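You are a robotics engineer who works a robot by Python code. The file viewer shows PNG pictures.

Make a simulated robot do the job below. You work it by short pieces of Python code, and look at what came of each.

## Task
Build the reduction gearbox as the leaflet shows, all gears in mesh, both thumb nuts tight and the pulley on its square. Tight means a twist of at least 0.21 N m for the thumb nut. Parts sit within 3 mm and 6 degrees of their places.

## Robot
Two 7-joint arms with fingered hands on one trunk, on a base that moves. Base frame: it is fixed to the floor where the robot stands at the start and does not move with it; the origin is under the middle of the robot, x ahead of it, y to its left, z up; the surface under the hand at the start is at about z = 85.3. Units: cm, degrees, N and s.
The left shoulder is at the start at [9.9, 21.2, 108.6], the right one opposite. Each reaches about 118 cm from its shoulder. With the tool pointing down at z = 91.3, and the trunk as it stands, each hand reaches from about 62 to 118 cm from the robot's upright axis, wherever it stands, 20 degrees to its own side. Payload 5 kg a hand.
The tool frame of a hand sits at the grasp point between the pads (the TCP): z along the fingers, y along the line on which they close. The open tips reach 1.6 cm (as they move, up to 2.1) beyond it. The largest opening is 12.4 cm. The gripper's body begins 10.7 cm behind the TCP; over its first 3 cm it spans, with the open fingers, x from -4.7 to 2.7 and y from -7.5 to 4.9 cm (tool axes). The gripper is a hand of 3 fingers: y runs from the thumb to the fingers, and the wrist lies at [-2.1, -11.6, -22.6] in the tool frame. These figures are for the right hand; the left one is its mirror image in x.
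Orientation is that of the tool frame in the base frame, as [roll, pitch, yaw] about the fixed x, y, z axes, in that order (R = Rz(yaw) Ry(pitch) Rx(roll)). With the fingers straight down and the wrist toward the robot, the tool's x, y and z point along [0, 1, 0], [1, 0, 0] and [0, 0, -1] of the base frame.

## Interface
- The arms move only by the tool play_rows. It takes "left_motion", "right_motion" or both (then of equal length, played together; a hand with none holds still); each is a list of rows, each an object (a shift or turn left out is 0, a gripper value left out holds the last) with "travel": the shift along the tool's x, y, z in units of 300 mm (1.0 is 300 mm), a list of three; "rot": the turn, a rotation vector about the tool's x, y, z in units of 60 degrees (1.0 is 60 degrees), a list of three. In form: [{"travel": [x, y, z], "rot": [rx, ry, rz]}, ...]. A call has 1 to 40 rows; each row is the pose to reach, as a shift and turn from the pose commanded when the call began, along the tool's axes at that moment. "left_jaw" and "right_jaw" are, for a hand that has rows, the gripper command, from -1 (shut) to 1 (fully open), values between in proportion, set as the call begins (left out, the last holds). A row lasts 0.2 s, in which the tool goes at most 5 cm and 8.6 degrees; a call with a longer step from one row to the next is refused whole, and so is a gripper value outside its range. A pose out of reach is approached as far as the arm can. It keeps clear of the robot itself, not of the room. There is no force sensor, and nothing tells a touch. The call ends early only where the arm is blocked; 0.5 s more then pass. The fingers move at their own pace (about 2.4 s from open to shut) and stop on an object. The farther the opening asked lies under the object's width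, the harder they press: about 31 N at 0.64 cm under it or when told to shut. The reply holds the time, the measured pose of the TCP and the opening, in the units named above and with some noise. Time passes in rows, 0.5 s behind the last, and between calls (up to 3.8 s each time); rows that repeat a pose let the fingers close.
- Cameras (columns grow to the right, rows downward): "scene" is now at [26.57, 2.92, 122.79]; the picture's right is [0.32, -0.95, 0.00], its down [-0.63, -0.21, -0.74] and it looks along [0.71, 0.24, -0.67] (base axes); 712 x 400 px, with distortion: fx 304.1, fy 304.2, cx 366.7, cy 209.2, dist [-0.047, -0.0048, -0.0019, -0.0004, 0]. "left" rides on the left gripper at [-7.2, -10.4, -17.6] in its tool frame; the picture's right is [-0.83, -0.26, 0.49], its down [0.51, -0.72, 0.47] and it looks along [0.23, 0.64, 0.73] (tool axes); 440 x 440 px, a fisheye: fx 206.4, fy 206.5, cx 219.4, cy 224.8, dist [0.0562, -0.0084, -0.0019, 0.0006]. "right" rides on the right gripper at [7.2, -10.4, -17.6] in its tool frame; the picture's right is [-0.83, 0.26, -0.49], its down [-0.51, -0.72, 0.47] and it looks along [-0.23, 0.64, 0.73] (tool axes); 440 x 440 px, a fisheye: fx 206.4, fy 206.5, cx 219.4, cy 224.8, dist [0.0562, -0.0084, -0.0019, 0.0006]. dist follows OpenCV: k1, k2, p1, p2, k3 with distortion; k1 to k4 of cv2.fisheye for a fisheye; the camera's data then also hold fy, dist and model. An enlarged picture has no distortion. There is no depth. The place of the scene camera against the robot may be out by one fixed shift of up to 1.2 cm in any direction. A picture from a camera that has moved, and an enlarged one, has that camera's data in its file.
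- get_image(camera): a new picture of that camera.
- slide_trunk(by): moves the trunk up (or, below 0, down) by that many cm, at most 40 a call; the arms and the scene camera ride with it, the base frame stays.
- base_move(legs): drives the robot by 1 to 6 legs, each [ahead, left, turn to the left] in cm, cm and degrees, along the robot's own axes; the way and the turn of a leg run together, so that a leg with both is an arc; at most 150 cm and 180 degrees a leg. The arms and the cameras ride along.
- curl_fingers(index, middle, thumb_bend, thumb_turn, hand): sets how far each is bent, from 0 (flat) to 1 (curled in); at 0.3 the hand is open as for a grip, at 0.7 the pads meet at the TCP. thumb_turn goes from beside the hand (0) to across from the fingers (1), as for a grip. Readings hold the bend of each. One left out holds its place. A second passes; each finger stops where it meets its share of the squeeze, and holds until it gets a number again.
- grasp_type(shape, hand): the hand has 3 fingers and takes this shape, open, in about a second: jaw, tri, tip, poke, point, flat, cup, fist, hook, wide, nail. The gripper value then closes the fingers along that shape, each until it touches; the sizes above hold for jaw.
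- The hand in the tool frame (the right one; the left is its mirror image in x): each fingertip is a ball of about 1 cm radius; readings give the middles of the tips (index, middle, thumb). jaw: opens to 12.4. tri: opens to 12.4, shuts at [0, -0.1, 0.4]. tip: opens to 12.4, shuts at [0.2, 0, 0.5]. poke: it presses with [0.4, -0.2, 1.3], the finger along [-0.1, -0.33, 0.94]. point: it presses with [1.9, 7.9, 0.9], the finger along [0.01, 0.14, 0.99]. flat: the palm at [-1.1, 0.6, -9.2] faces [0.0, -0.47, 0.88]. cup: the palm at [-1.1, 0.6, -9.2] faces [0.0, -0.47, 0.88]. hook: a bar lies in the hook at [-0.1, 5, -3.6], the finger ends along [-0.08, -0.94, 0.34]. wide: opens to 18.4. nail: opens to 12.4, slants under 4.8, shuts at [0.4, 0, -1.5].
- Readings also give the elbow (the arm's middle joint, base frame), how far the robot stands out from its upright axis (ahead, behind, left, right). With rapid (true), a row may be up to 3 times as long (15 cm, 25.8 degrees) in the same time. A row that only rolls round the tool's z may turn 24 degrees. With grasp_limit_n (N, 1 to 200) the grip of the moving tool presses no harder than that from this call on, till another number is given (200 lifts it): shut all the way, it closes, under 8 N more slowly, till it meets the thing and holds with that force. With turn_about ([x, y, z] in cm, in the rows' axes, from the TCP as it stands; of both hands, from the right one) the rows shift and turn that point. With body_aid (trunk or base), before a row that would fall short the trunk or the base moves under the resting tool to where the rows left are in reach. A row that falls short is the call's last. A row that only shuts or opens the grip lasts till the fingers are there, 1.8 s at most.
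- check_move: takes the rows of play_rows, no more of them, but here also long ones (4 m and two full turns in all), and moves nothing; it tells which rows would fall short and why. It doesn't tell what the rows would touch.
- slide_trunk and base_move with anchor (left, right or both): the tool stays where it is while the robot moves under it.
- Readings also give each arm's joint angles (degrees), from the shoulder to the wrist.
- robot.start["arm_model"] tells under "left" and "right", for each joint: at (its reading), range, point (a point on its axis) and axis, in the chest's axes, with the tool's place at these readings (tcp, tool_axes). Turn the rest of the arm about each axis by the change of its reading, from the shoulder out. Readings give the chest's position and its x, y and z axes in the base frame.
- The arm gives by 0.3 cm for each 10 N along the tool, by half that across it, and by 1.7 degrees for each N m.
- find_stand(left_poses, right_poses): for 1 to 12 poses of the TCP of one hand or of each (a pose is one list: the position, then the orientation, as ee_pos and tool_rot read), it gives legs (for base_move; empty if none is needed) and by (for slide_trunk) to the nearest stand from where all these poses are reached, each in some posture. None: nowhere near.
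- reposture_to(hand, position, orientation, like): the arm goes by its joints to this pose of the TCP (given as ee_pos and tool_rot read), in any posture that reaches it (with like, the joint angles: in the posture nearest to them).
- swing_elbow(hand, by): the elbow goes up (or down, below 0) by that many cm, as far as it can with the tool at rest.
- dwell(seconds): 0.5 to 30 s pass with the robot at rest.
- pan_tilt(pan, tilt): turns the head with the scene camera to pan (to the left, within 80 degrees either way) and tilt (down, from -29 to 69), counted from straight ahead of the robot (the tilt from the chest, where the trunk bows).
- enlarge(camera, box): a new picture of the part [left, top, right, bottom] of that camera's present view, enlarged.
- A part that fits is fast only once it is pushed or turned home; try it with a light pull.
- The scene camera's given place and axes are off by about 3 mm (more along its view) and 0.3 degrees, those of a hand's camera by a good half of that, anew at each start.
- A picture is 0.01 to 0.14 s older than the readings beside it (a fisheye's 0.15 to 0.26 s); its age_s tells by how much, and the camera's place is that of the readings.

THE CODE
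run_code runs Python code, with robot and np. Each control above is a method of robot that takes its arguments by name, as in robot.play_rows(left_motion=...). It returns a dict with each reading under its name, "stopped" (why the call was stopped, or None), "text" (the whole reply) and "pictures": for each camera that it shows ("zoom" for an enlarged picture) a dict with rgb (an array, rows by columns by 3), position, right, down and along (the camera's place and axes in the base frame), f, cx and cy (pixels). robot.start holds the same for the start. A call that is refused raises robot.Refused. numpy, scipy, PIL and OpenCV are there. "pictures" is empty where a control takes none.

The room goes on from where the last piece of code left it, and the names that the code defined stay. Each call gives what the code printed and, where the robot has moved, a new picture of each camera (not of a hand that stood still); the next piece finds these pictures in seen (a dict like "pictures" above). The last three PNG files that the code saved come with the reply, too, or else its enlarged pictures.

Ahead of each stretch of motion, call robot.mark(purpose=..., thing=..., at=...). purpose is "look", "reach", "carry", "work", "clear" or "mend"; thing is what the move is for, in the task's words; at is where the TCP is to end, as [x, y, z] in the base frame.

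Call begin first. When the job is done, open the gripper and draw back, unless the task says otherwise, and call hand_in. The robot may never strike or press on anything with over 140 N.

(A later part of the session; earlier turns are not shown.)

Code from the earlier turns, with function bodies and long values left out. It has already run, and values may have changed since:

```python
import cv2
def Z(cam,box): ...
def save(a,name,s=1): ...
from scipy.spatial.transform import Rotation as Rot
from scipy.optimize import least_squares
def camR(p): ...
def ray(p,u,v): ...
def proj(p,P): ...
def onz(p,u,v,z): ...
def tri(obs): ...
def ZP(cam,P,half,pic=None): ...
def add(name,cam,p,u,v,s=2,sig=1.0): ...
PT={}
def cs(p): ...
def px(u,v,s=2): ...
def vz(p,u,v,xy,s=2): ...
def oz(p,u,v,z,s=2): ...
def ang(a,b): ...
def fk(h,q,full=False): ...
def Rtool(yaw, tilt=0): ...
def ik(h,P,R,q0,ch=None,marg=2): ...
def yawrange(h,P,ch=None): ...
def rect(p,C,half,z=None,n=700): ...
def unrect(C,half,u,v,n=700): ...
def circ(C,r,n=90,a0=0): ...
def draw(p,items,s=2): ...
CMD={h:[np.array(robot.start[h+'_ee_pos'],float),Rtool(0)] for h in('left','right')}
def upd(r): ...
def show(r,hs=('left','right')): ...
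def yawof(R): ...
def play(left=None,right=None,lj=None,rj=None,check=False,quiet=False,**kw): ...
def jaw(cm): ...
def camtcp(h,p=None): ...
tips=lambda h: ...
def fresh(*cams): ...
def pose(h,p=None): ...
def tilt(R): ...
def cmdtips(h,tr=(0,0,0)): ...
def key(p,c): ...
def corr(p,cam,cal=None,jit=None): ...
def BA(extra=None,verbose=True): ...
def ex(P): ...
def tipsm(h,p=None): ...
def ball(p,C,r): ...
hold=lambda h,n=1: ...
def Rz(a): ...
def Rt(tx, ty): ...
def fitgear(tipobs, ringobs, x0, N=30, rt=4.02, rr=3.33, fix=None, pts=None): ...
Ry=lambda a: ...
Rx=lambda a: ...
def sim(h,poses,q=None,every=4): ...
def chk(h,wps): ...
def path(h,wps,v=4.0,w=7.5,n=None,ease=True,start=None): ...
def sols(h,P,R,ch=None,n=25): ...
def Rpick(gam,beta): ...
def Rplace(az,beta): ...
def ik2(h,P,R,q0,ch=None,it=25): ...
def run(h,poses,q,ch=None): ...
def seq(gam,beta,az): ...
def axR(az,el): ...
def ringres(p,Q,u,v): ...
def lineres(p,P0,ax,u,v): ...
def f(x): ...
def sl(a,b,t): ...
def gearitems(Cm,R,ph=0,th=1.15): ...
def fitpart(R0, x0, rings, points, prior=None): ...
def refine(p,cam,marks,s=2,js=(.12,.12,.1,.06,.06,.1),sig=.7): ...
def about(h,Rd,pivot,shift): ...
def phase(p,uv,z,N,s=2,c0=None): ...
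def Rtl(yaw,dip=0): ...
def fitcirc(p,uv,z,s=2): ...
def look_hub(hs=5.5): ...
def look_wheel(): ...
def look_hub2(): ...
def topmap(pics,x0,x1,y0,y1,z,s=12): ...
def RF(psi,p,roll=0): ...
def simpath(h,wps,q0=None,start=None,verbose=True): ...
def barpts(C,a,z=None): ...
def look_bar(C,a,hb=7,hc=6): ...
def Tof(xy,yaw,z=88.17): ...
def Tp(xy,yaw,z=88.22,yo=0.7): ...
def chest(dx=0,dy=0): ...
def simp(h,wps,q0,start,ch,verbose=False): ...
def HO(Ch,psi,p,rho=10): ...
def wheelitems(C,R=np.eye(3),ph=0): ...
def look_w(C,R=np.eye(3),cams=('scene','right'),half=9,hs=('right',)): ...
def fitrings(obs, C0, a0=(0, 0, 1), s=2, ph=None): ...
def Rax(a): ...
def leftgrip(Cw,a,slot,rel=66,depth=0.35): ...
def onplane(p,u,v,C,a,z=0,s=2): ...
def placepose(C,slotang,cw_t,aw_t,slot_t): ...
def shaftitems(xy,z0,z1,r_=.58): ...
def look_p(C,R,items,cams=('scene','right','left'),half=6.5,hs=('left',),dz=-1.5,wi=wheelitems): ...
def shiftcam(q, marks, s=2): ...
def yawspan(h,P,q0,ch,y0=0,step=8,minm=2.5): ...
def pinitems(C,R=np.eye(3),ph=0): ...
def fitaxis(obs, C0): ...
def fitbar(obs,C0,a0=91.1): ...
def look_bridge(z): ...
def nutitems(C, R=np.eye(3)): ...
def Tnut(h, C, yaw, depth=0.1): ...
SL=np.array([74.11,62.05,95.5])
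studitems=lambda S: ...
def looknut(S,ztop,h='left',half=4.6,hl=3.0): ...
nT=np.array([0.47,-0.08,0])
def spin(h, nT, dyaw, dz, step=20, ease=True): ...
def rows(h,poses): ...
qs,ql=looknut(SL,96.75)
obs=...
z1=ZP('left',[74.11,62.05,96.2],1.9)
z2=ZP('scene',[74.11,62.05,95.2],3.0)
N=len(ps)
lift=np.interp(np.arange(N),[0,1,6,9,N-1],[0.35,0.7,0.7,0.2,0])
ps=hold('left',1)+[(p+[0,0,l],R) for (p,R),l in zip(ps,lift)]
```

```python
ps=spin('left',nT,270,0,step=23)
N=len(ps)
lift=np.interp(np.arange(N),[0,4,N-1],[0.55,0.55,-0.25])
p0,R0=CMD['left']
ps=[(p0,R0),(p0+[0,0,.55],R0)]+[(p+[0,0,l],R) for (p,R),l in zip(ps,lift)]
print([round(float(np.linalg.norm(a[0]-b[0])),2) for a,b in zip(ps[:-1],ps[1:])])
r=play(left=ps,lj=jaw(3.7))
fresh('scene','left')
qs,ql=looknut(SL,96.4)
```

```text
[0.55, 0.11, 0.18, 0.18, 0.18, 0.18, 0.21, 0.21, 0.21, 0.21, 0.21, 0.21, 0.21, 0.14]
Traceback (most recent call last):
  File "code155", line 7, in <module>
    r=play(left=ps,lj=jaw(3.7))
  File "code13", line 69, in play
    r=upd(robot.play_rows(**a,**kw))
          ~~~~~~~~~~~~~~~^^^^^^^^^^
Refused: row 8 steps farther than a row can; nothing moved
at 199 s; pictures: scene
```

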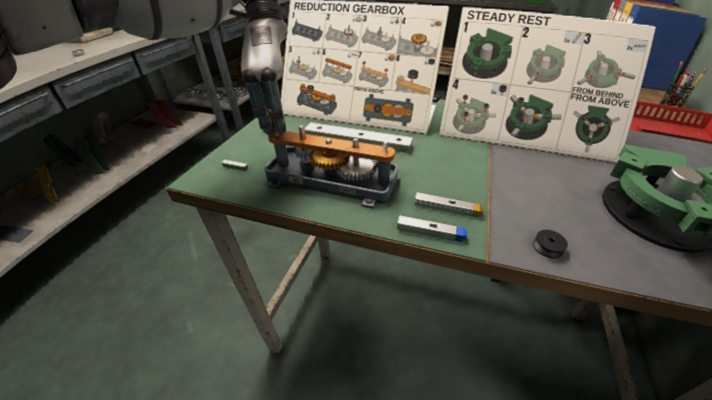

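```python
ps=spin('left',nT,270,0,step=21)
N=len(ps)
lift=np.interp(np.arange(N),[0,4,N-1],[0.55,0.55,-0.25])
ps=[(p0,R0),(p0+[0,0,.55],R0)]+[(p+[0,0,l],R) for (p,R),l in zip(ps,lift)]
print([round(float(np.linalg.norm(a[0]-b[0])),3) for a,b in zip(ps[:-1],ps[1:])])
r=play(left=ps,lj=jaw(3.7))
fresh('scene','left')
qs,ql=looknut(SL,96.4)
```

```text
[0.55, 0.103, 0.171, 0.171, 0.171, 0.171, 0.192, 0.192, 0.192, 0.192, 0.192, 0.192, 0.192, 0.192, 0.123]
t 203.7 stopped None
left [74.47, 62.22, 96.33] [179.9, -0.1, -149.8] open 3.84 cmd [74.51 62.05 96.29] 
  tips [[-0.95, 2.9, 0.49], [1.67, 2.89, 0.53], [-0.01, -2.99, 0.35]] q [-19.3, 139.3, 50.2, 91.5, 102.5, -110.0, 157.8] elbow [42.62, 75.37, 128.68]
at 204 s; pictures: scene, left, a.png, b.png
```

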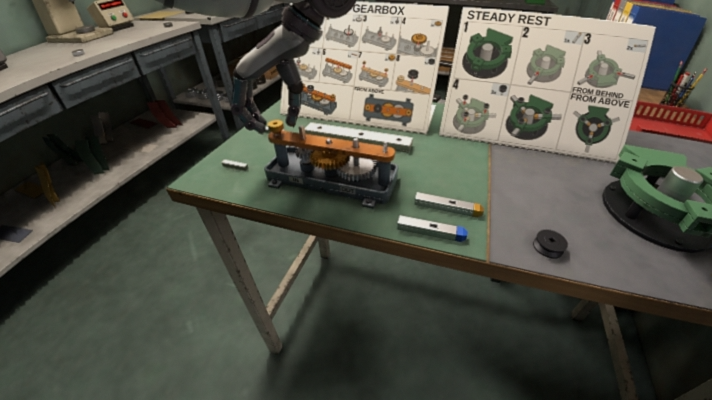

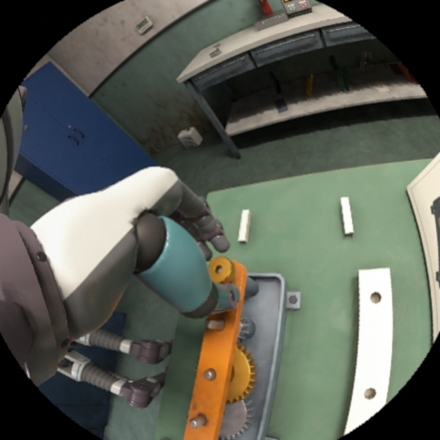

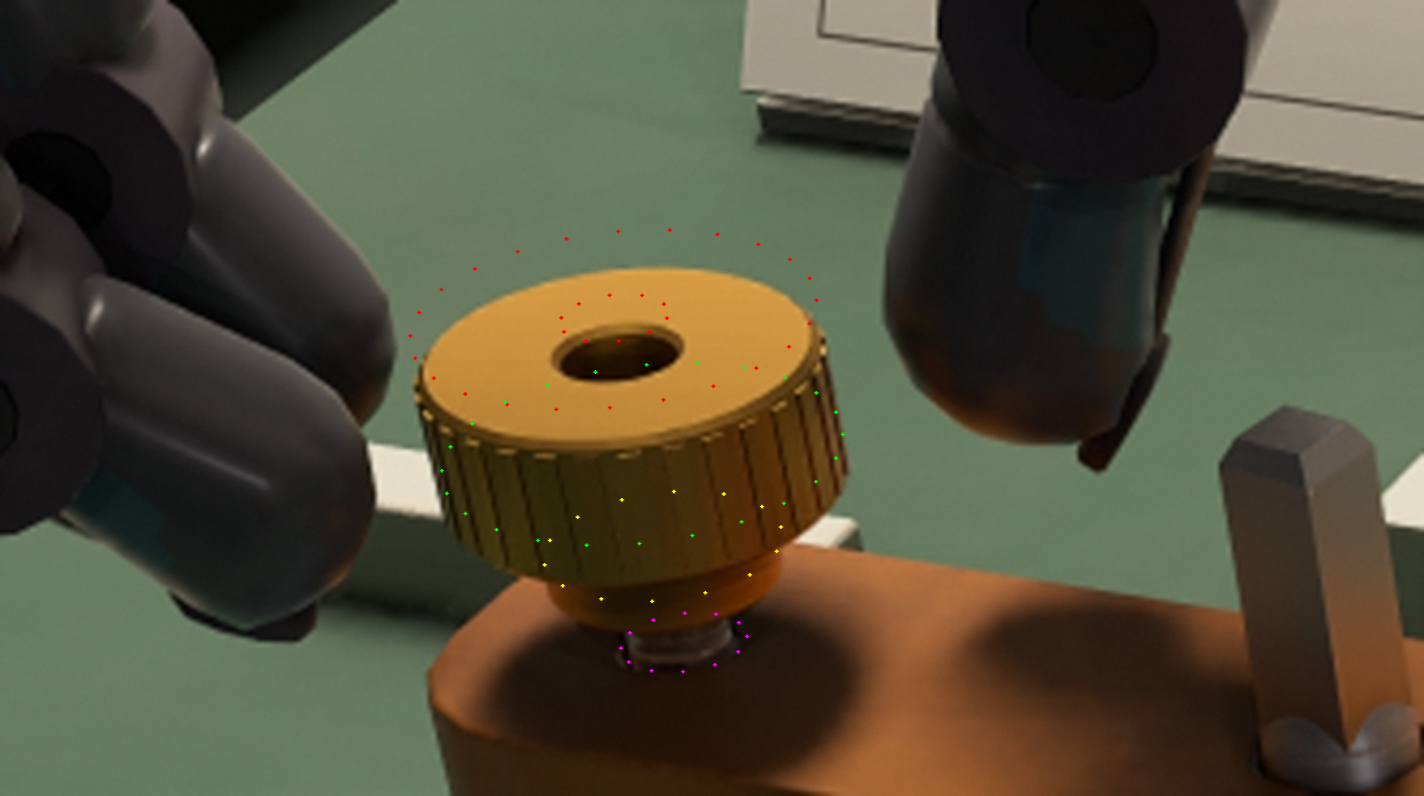

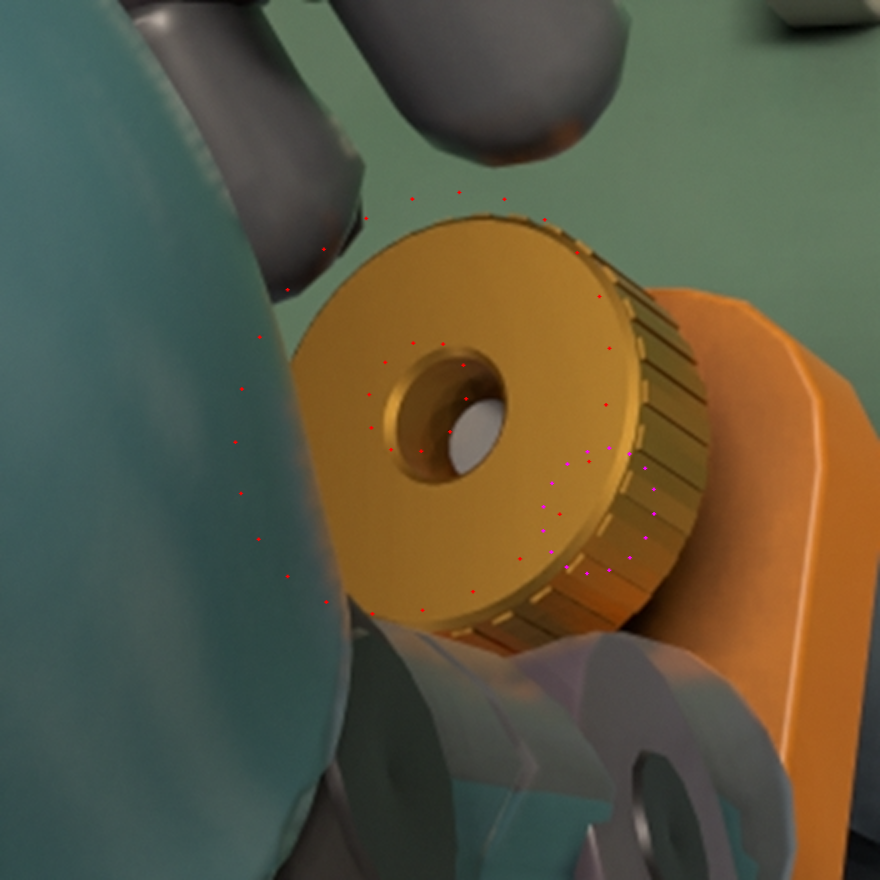

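```python
p0,R0=CMD['left']
nT=np.array([0.42,-0.06,0])
T=np.array([74.47,62.0,95.98])
robot.mark(purpose='work',thing='left thumb nut',at=[74.3,62.0,95.9])
pre=[(T,R0)]*3
ps=spin('left',nT,-170,-.14,step=18)
ps=[(p+(T-p0),R) for p,R in ps]
r=play(left=pre+ps,lj=jaw(2.1))
fresh('scene','left')
qs,ql=looknut(SL,96.1)
```

```text
t 207.0 stopped None
left [73.7, 61.75, 95.98] [179.7, -0.1, 40.0] open 2.42 cmd [73.85 61.42 95.84] 
  tips [[-0.74, 1.76, 0.46], [1.53, 2.02, 0.44], [-0.01, -2.23, 0.33]] q [-19.7, 110.5, 58.6, 101.3, 117.0, -54.6, -26.5] elbow [27.3, 90.06, 118.53]
at 207 s; pictures: scene, left, a.png, b.png
```

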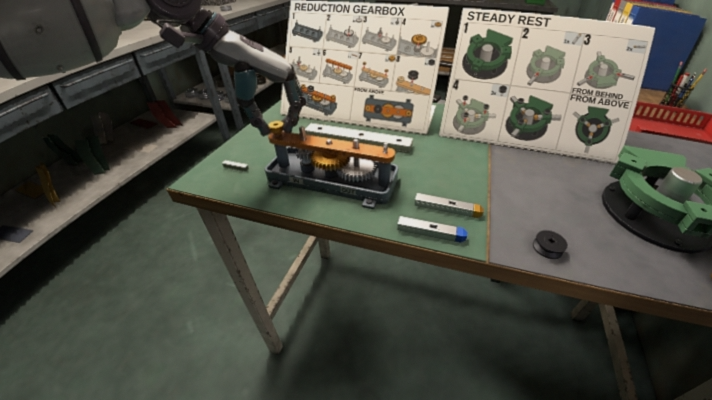

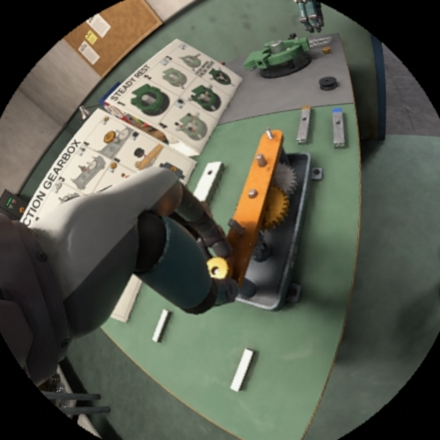

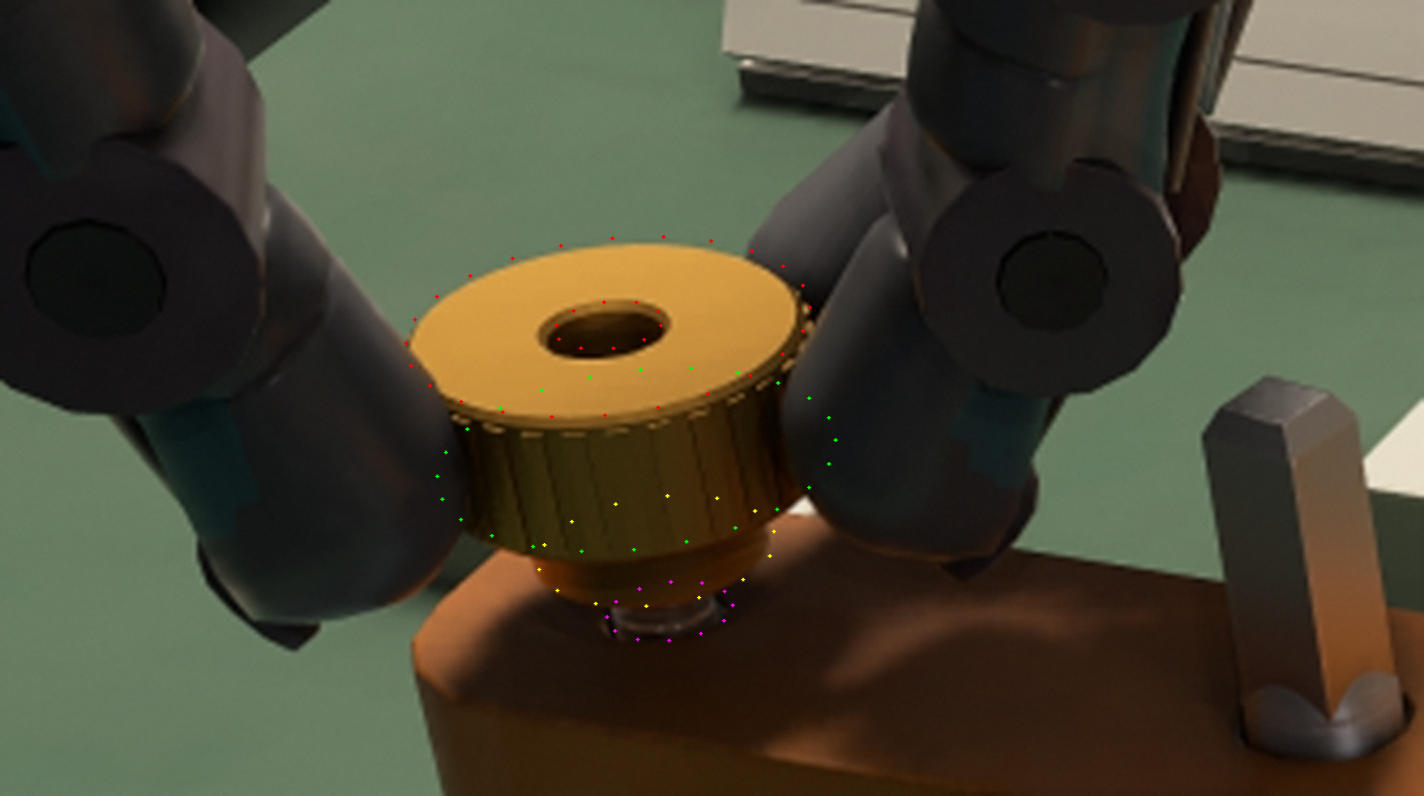

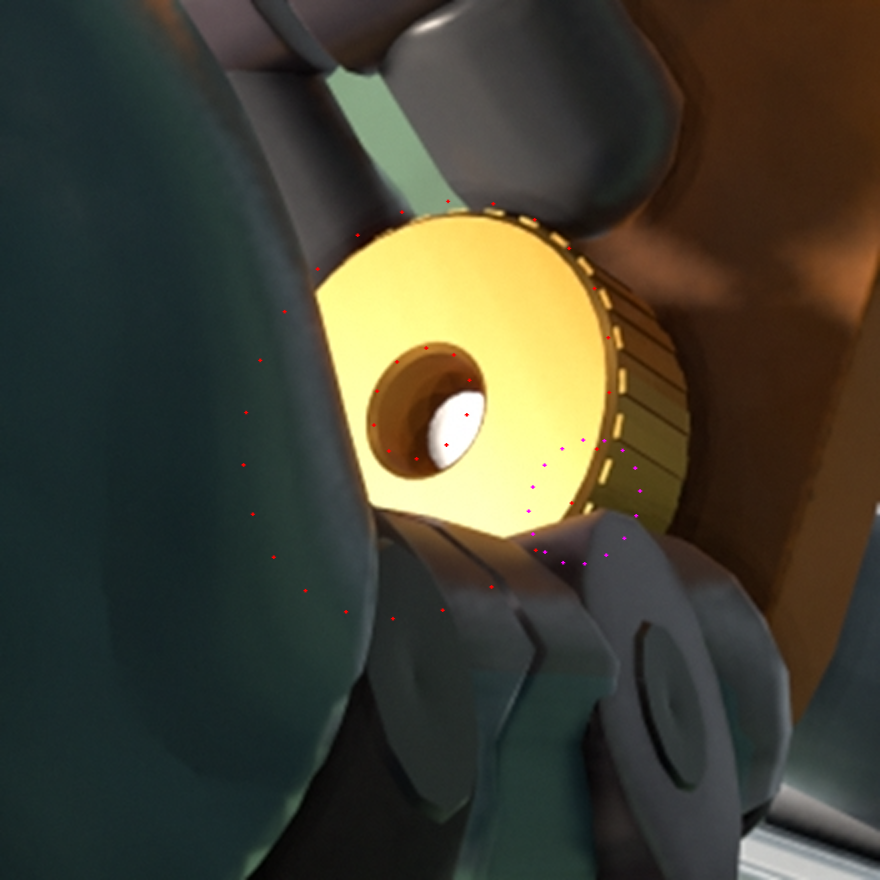

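```python
def cycle(h,nT,ang,dz,op=3.6,cl=2.1,step=21,zb=0.0,**kw):
    ps=hold(h,1)+spin(h,nT,ang,zb,step=22.5)
    r=play(**{h:ps,h[0]+'j':jaw(op)},quiet=True)
    if r['stopped']: return r
    ps=hold(h,2)+spin(h,nT,-ang,dz,step=step)
    r=play(**{h:ps,h[0]+'j':jaw(cl)},quiet=True,**kw)
    print('t',r['time'],r[h+'_ee_pos'],r[h+'_tool_rot'],'open',r[h+'_opening'],'cmd',np.round(CMD[h][0],2),r[h+'_fingertips'])
    return r
def nutshot(S,ztop,half=4.6):
    fresh('scene'); C=np.array([S[0],S[1],ztop])
    q=corr(ZP('scene',[S[0],S[1],95.0],half),'scene')
    return q,draw(q,nutitems(C)+[(np.array([PT['tIN'],PT['tOUT']]),(0,255,255))])
robot.mark(purpose='work',thing='left thumb nut',at=[73.85,61.45,95.65])
ims=[]; zt=96.05
for k in range(4):
    r=cycle('left',nT,170,-.059,zb=0.04 if k==0 else 0)
    zt-=.059
    q,im=nutshot(SL,zt); ims.append(im[150:750,350:1424])
    if r['stopped']: break
save(np.vstack([np.hstack(ims[:2]),np.hstack(ims[2:])]) if len(ims)==4 else np.vstack(ims),'a.png')
print(zt)
```

```text
t 214.2 [73.65, 61.75, 95.92] [179.6, 0.1, 39.9] open 2.23 cmd [73.85 61.42 95.82] [[-0.82, 1.87, 0.31], [1.65, 2.04, 0.49], [-0.18, -2.34, 0.36]]
t 221.5 [73.6, 61.91, 95.75] [179.9, 0.2, 40.3] open 2.16 cmd [73.85 61.42 95.76] [[-0.77, 1.78, 0.39], [1.63, 1.99, 0.4], [-0.35, -1.99, 0.34]]
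t 228.7 [73.63, 61.66, 95.78] [179.7, 0.0, 39.9] open 2.3 cmd [73.85 61.42 95.7 ] [[-0.85, 1.69, 0.51], [1.54, 1.97, 0.41], [-0.23, -2.38, 0.32]]
t 236.0 [73.65, 61.7, 95.76] [179.6, -0.1, 40.0] open 2.17 cmd [73.85 61.42 95.64] [[-0.84, 1.75, 0.45], [1.56, 1.95, 0.39], [-0.29, -2.18, 0.35]]
95.81400000000001
at 236 s; pictures: scene
```

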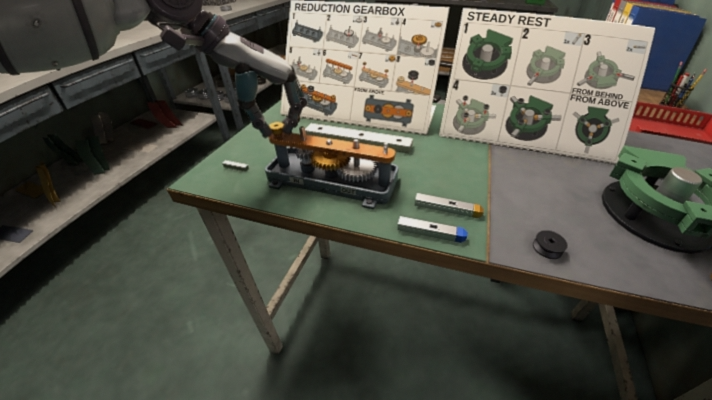

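```python
big=np.vstack([np.hstack(ims[:2]),np.hstack(ims[2:])])
save(cv2.resize(big,None,fx=.66,fy=.66,interpolation=cv2.INTER_AREA),'a.png')
q,im=nutshot(SL,zt); save(im,'b.png')
```

```text
at 236 s; pictures: a.png, b.png
```

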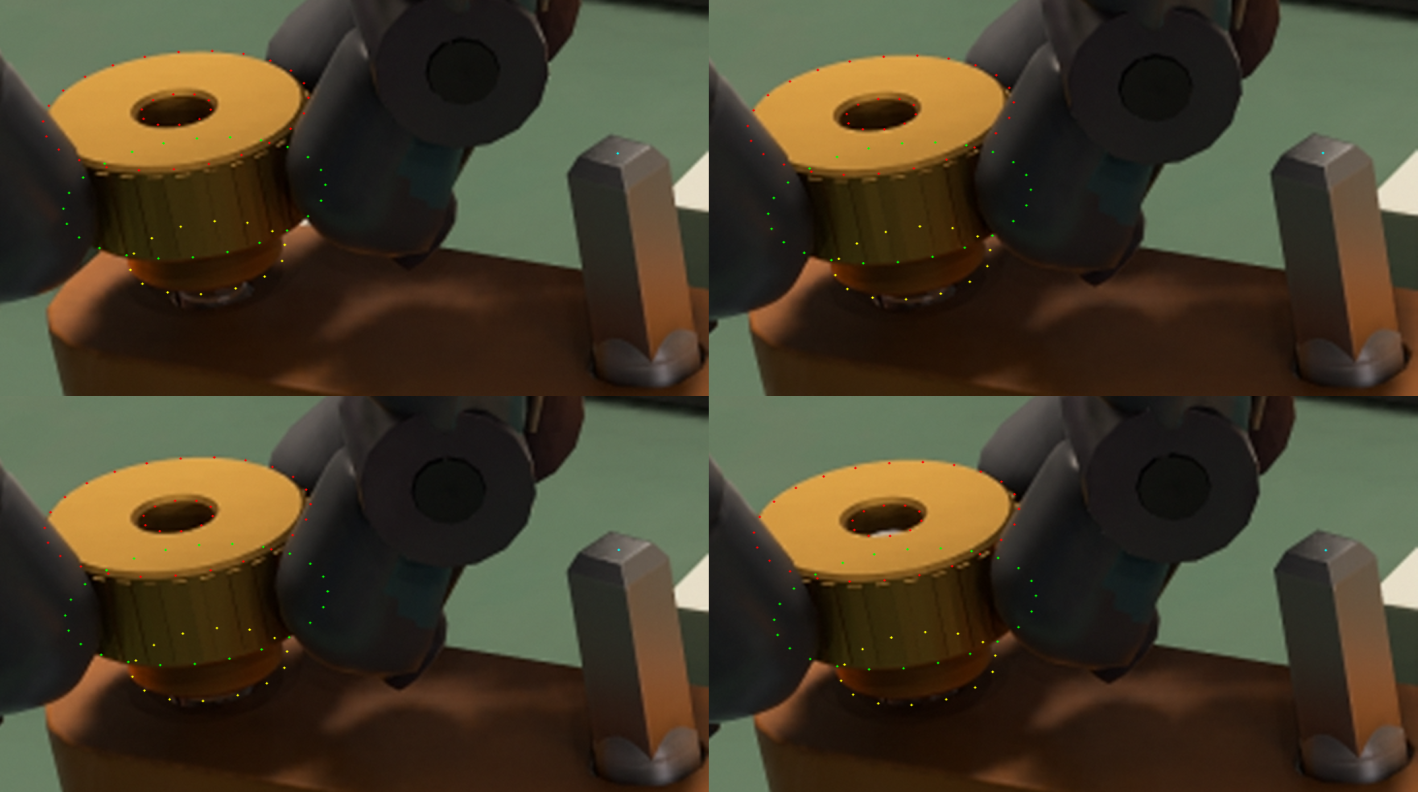

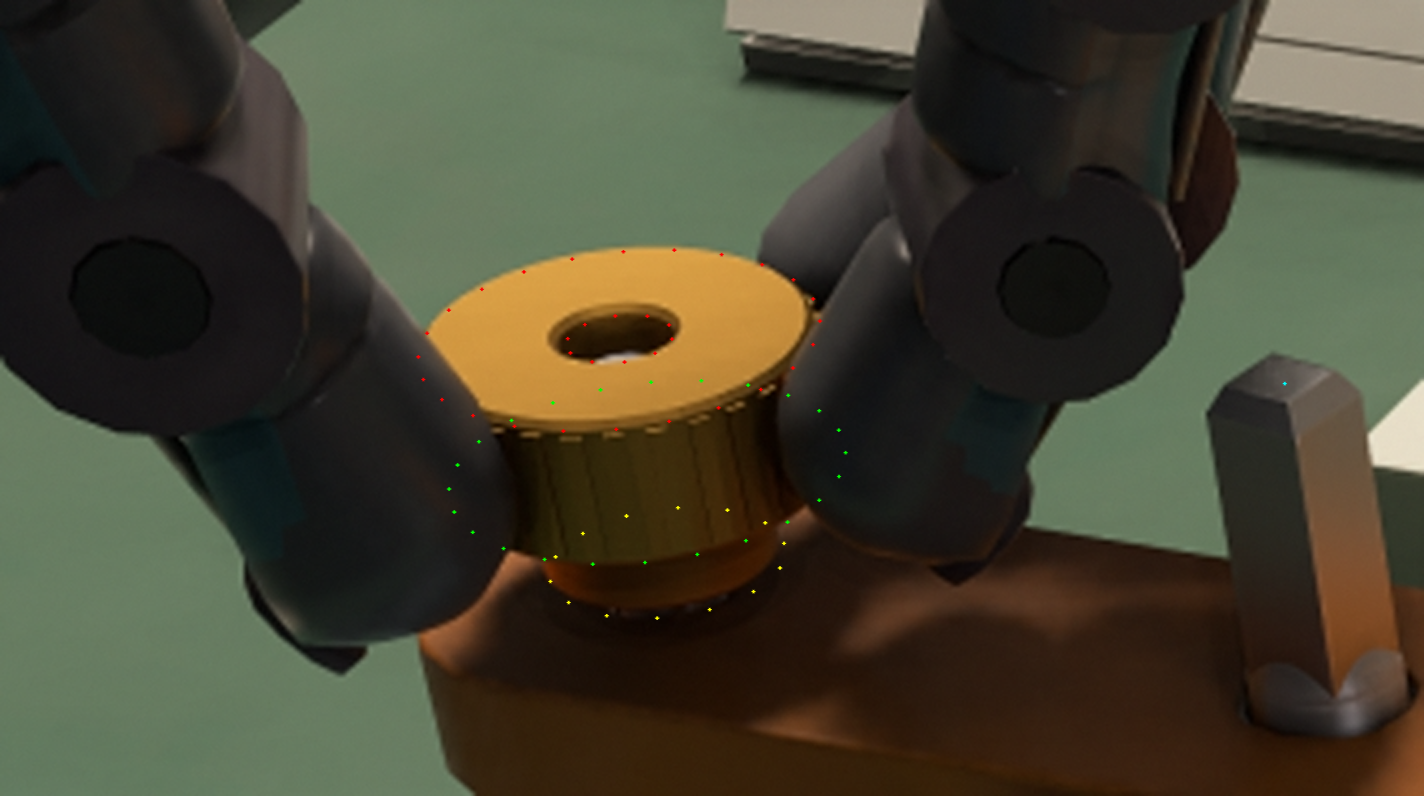

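```python
ims=[]; zt=95.85
robot.mark(purpose='work',thing='left thumb nut',at=[73.85,61.45,95.46])
for k in range(4):
    r=cycle('left',nT,170,-.057,zb=0.012)
    zt-=.057
    q,im=nutshot(SL,zt); ims.append(im[150:750,350:1424])
    if r['stopped']: break
big=np.vstack([np.hstack(ims[:2]),np.hstack(ims[2:])]) if len(ims)==4 else np.vstack(ims)
save(cv2.resize(big,None,fx=.66,fy=.66,interpolation=cv2.INTER_AREA),'a.png'); save(im,'b.png')
fresh('left'); save(ZP('left',[74.11,62.05,95.2],2.6)['rgb'],'c.png',2)
print(zt)
```

```text
t 243.4 [73.88, 61.76, 95.59] [179.6, -0.1, 39.7] open 2.23 cmd [73.85 61.42 95.6 ] [[-0.77, 1.97, 0.41], [1.6, 1.93, 0.48], [-0.11, -2.34, 0.44]]
t 250.4 [73.7, 61.64, 95.6] [179.6, 0.0, 40.0] open 2.14 cmd [73.85 61.42 95.55] [[-0.8, 1.51, 0.42], [1.52, 1.95, 0.34], [-0.34, -2.19, 0.41]]
t 257.9 [73.66, 61.58, 95.54] [179.8, 0.3, 40.2] open 2.2 cmd [73.85 61.42 95.51] [[-0.94, 1.59, 0.34], [1.58, 1.87, 0.51], [-0.19, -2.3, 0.33]]
t 264.7 [73.56, 61.79, 95.43] [179.9, 0.1, 40.1] open 2.11 cmd [73.85 61.42 95.46] [[-0.88, 1.68, 0.43], [1.55, 2.13, 0.41], [-0.21, -2.16, 0.42]]
95.62199999999999
at 265 s; pictures: scene, a.png, b.png, c.png
```

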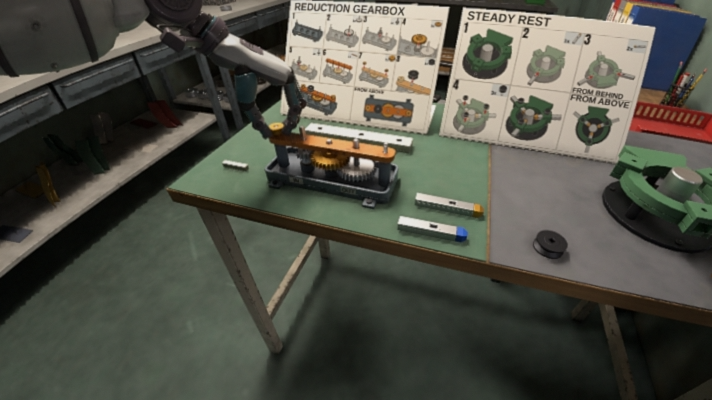

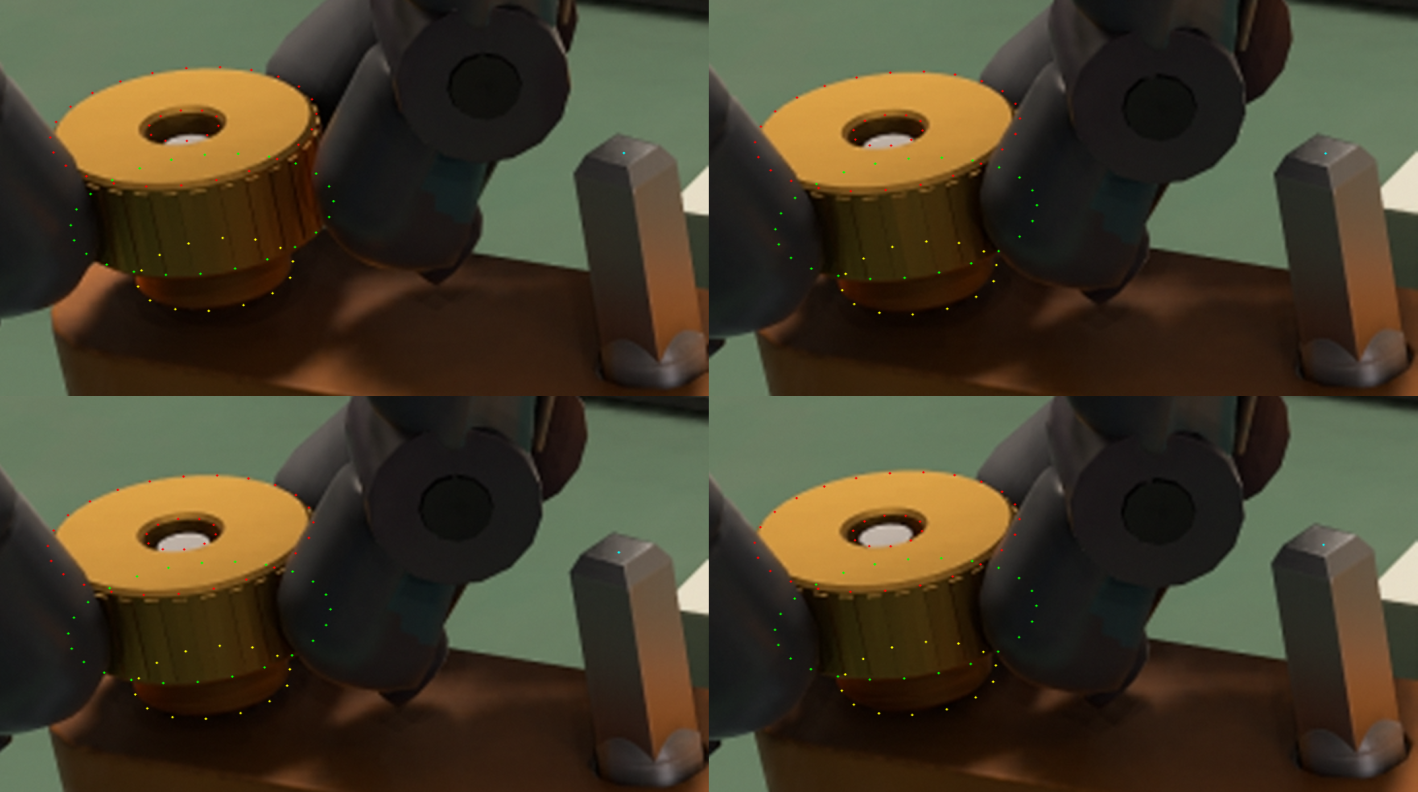

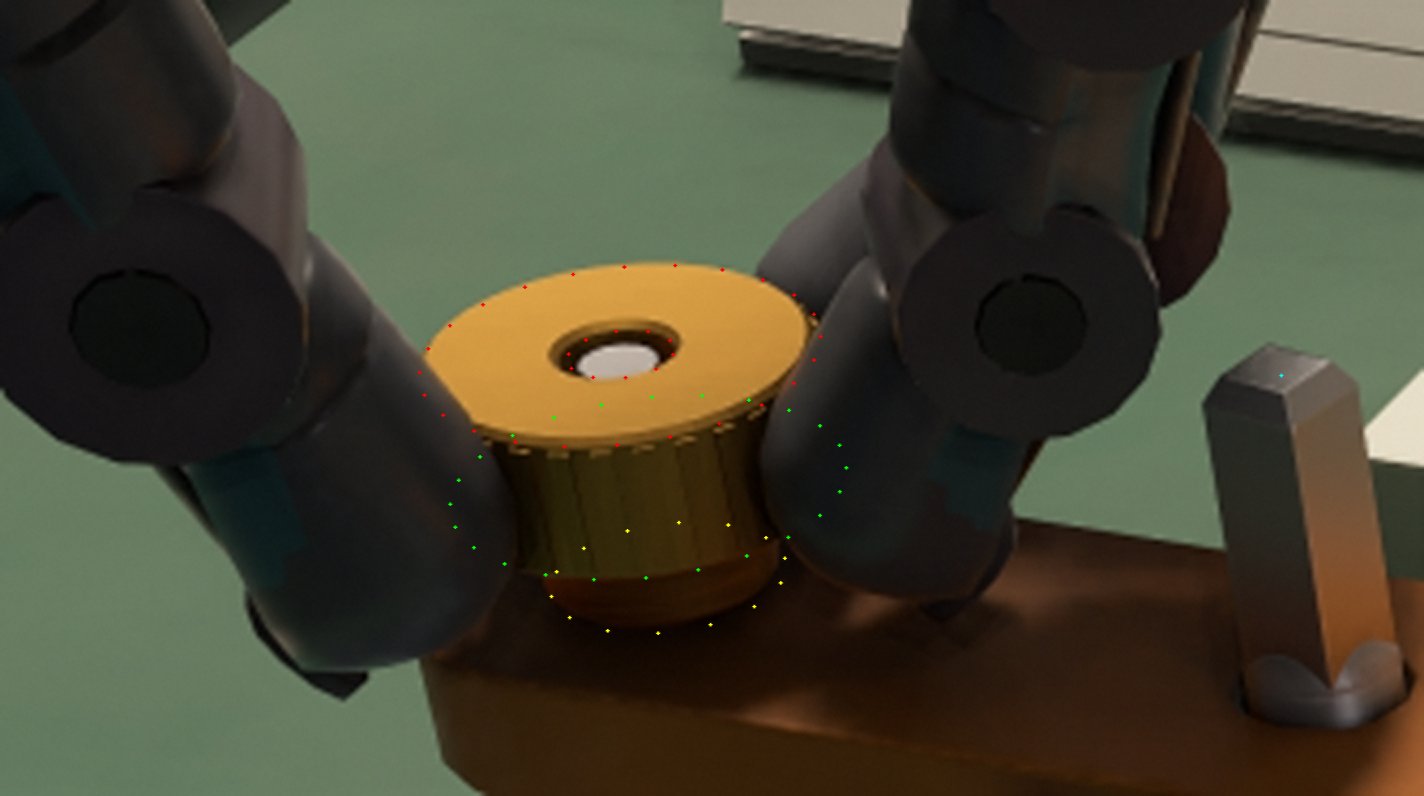

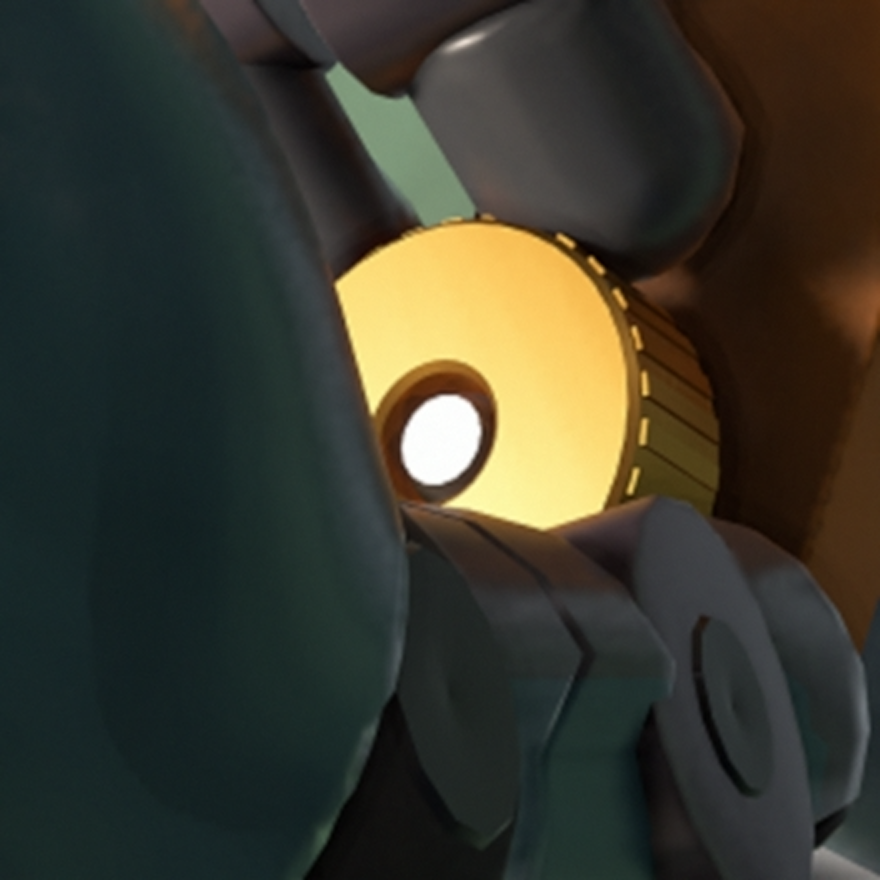

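```python
def avg(h,n=25):
    A=[]
    for i in range(n):
        r=robot.get_image(camera='scene'); A.append(list(r[h+'_ee_pos'])+[(r[h+'_tool_rot'][0]%360),r[h+'_tool_rot'][1],r[h+'_tool_rot'][2],r[h+'_opening']])
    A=np.array(A); print('mean',np.round(A.mean(0),3),'sd',np.round(A.std(0),3),'t',r['time']); return A.mean(0)
base0=avg('left',12)
```

```text
Traceback (most recent call last):
  File "code161", line 6, in <module>
    base0=avg('left',12)
  File "code161", line 4, in avg
    r=robot.get_image(camera='scene'); A.append(list(r[h+'_ee_pos'])+[(r[h+'_tool_rot'][0]%360),r[h+'_tool_rot'][1],r[h+'_tool_rot'][2],r[h+'_opening']])
                                                     ~^^^^^^^^^^^^^
KeyError: 'left_ee_pos'
at 265 s; pictures: none, as the robot has not moved
```

```python
r=robot.get_image(camera='left'); print(r.keys(), r['text'][:600])
def camyaw(h,n=6):
    A=[]
    for i in range(n):
        p=robot.get_image(camera=h)['pictures'][h]; a,R=pose(h,p); e=Rot.from_matrix(R@CMD[h][1].T).as_rotvec()
        A.append(np.r_[a-CMD[h][0],np.degrees(e)])
    A=np.array(A); print('pos err/rot err mean',np.round(A.mean(0),3),'sd',np.round(A.std(0),3)); return A.mean(0)
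base0=camyaw('left')
```

```text
dict_keys(['stopped', 'text', 'taken', 'pictures']) taken
pos err/rot err mean [-0.34  0.29 -0.09 -0.04 -0.06  0.09] sd [0. 0. 0. 0. 0. 0.]
at 265 s; pictures: none, as the robot has not moved
```

```python
robot.mark(purpose='work',thing='left thumb nut (tighten)',at=[73.8,61.45,95.5])
r=cycle('left',nT,170,-.02,zb=0.07,cl=1.75,step=15,grasp_limit_n=28)
camyaw('left',1)
q,im=nutshot(SL,95.58); save(im,'a.png')
fresh('left'); save(ZP('left',[74.11,62.05,95.2],2.6)['rgb'],'c.png',2)
```

```text
t 272.5 [73.66, 61.66, 95.5] [179.5, -0.1, 40.3] open 2.02 cmd [73.85 61.42 95.51] [[-0.87, 1.44, 0.43], [1.64, 1.94, 0.5], [-0.65, -1.83, 0.31]]
pos err/rot err mean [-0.24  0.25 -0.05 -0.35 -0.36  0.23] sd [0. 0. 0. 0. 0. 0.]
at 273 s; pictures: scene, a.png, c.png
```

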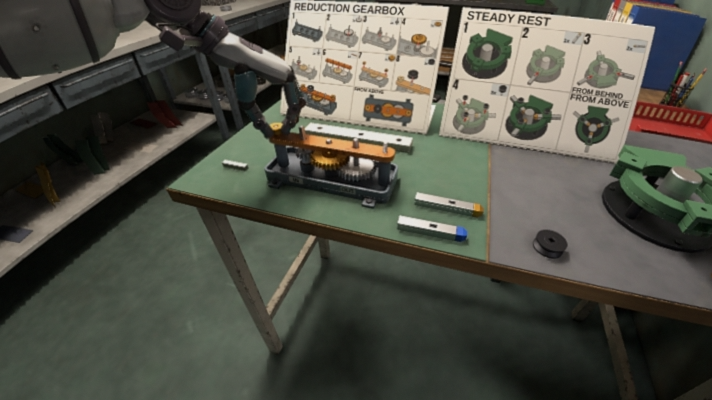

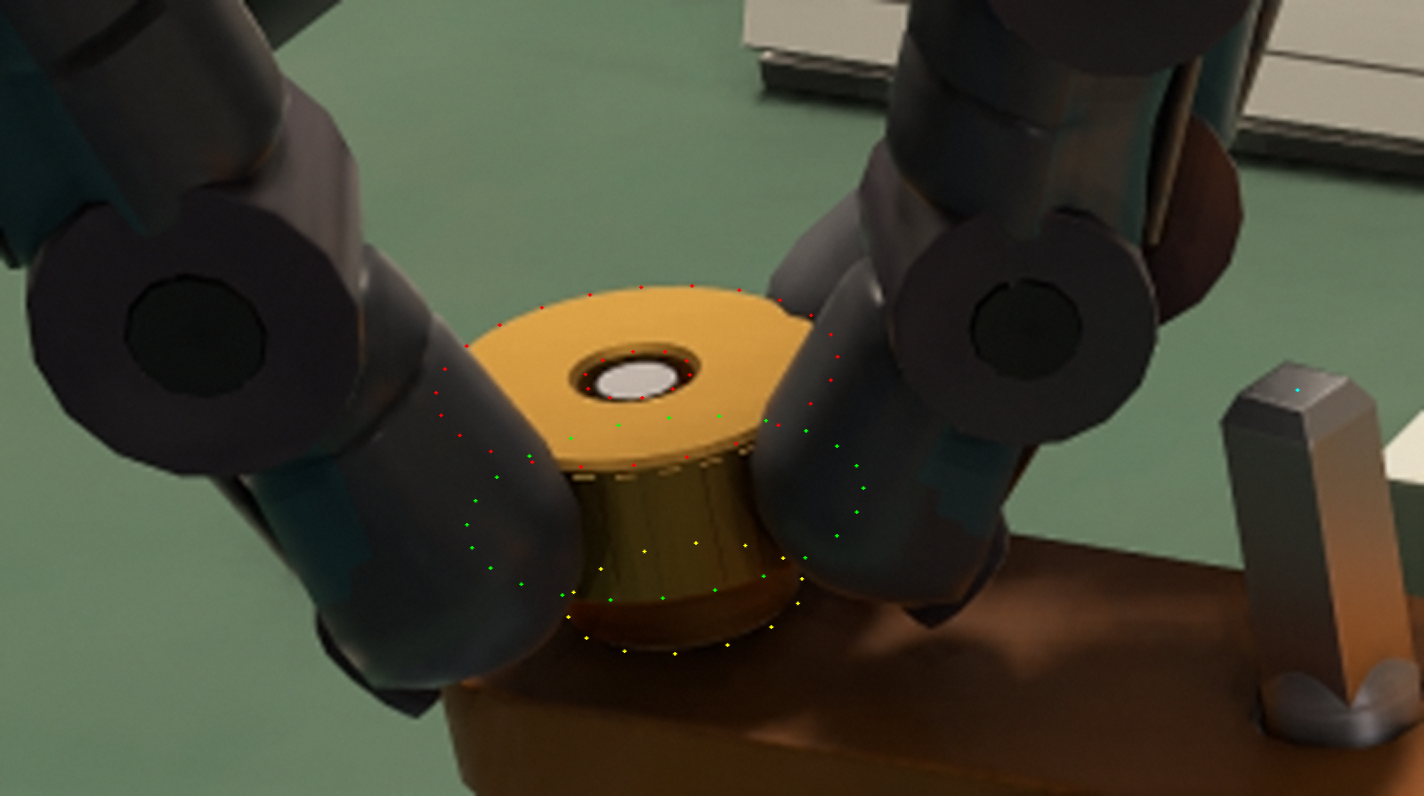

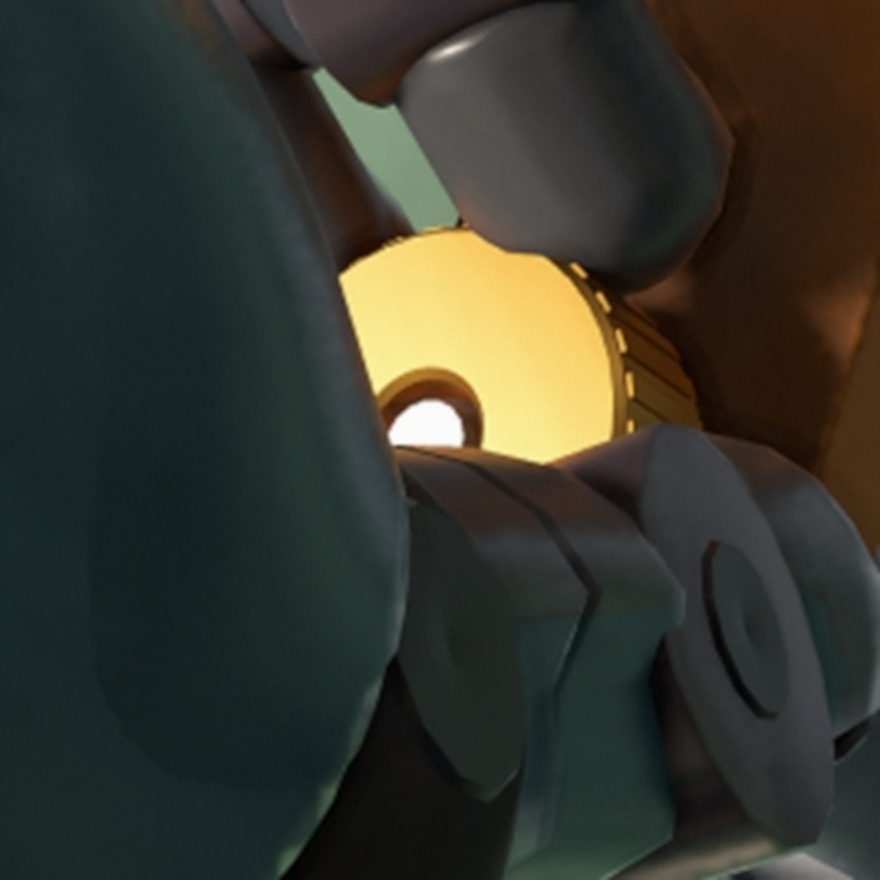

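```python
def snap(h,n=4):
    P=[robot.get_image(camera=h)['pictures'][h] for i in range(n)]
    p=dict(P[0]); p['g']=np.mean([cv2.cvtColor(x['rgb'],cv2.COLOR_RGB2GRAY).astype(np.float32) for x in P],0); return p
def springback(h,pa,pb,show_=True):
    s=3
    A=cv2.resize(pa['g'],None,fx=s,fy=s,interpolation=cv2.INTER_CUBIC); B=cv2.resize(pb['g'],None,fx=s,fy=s,interpolation=cv2.INTER_CUBIC)
    B=B*A.mean()/B.mean()
    A8=np.clip(A*1.3,0,255).astype(np.uint8); B8=np.clip(B*1.3,0,255).astype(np.uint8)
    m=np.zeros(A.shape,np.uint8); cv2.circle(m,(220*s,222*s),205*s,255,-1)
    if h=='left': cv2.rectangle(m,(0,150*s),(265*s,400*s),0,-1)
    else: cv2.rectangle(m,(175*s,150*s),(440*s,400*s),0,-1)
    f=cv2.goodFeaturesToTrack(A8,400,.02,15,mask=m,blockSize=9)
    g,st,er=cv2.calcOpticalFlowPyrLK(A8,B8,f,None,winSize=(31,31),maxLevel=2)
    ok=st[:,0]==1; f=(f[ok,0]+.5)/s-.5; g=(g[ok,0]+.5)/s-.5
    D0=np.array([ray(pa,*u)[1] for u in f]); D1=np.array([ray(pa,*u)[1] for u in g]); o=np.array(pa['position'])
    D0/=np.linalg.norm(D0,axis=1)[:,None]; D1/=np.linalg.norm(D1,axis=1)[:,None]
    t=(86.5-o[2])/np.minimum(D0[:,2],-1e-3); X=o+D0*t[:,None]
    on=(X[:,0]>61)&(X[:,0]<101)&(X[:,1]<80)&(X[:,1]>-45); dep=np.where(on,t,170.)
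    lf=(~on)&(D0[:,0]>.2); tl=(101-o[0])/np.maximum(D0[:,0],1e-3); XL=o+D0*tl[:,None]; lf&=(XL[:,2]>85)&(XL[:,2]<108)&(XL[:,1]<78)&(XL[:,1]>-5); dep=np.where(lf,tl,dep)
    def F(x):
        V=D0*dep[:,None]-x[3:]; V=Rot.from_rotvec(np.radians(x[:3])).inv().apply(V); V/=np.linalg.norm(V,axis=1)[:,None]
        return ((V-D1)*206).ravel()
    r=least_squares(F,np.zeros(6),loss='cauchy',f_scale=.08)
    print('n',len(f),'turn deg',np.round(r.x[:3],3),'cam shift',np.round(r.x[3:],3),'med res',round(float(np.median(np.abs(r.fun))),3)); return r.x
pa=snap('left')
qa=ZP('scene',[74.11,62.05,95.0],3.2)
robot.mark(purpose='work',thing='left thumb nut (regrip to tighten)',at=[float(x) for x in CMD['left'][0]])
r=play(left=hold('left',2),lj=jaw(3.5))
pb=snap('left'); springback('left',pa,pb); camyaw('left',1)
fresh('scene'); qb=ZP('scene',[74.11,62.05,95.0],3.2); save(np.clip((qb['rgb']/255.)**.7*290,0,255).astype(np.uint8),'a.png',2)
```

```text
t 274.1 stopped None
left [73.95, 61.64, 95.41] [179.8, 0.2, 40.3] open 3.64 cmd [73.85 61.42 95.51] 
  tips [[-0.92, 2.72, 0.44], [1.61, 2.72, 0.51], [0.05, -2.9, 0.29]] q [-16.5, 111.4, 54.0, 101.2, 118.8, -53.0, -27.3] elbow [27.47, 89.44, 119.52]
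n 237 turn deg [ 0.1   0.41 -0.32] cam shift [ 0.32  0.04 -0.01] med res 0.062
pos err/rot err mean [-0.09  0.24 -0.15 -0.15 -0.07  0.25] sd [0. 0. 0. 0. 0. 0.]
at 274 s; pictures: scene, left, a.png
```

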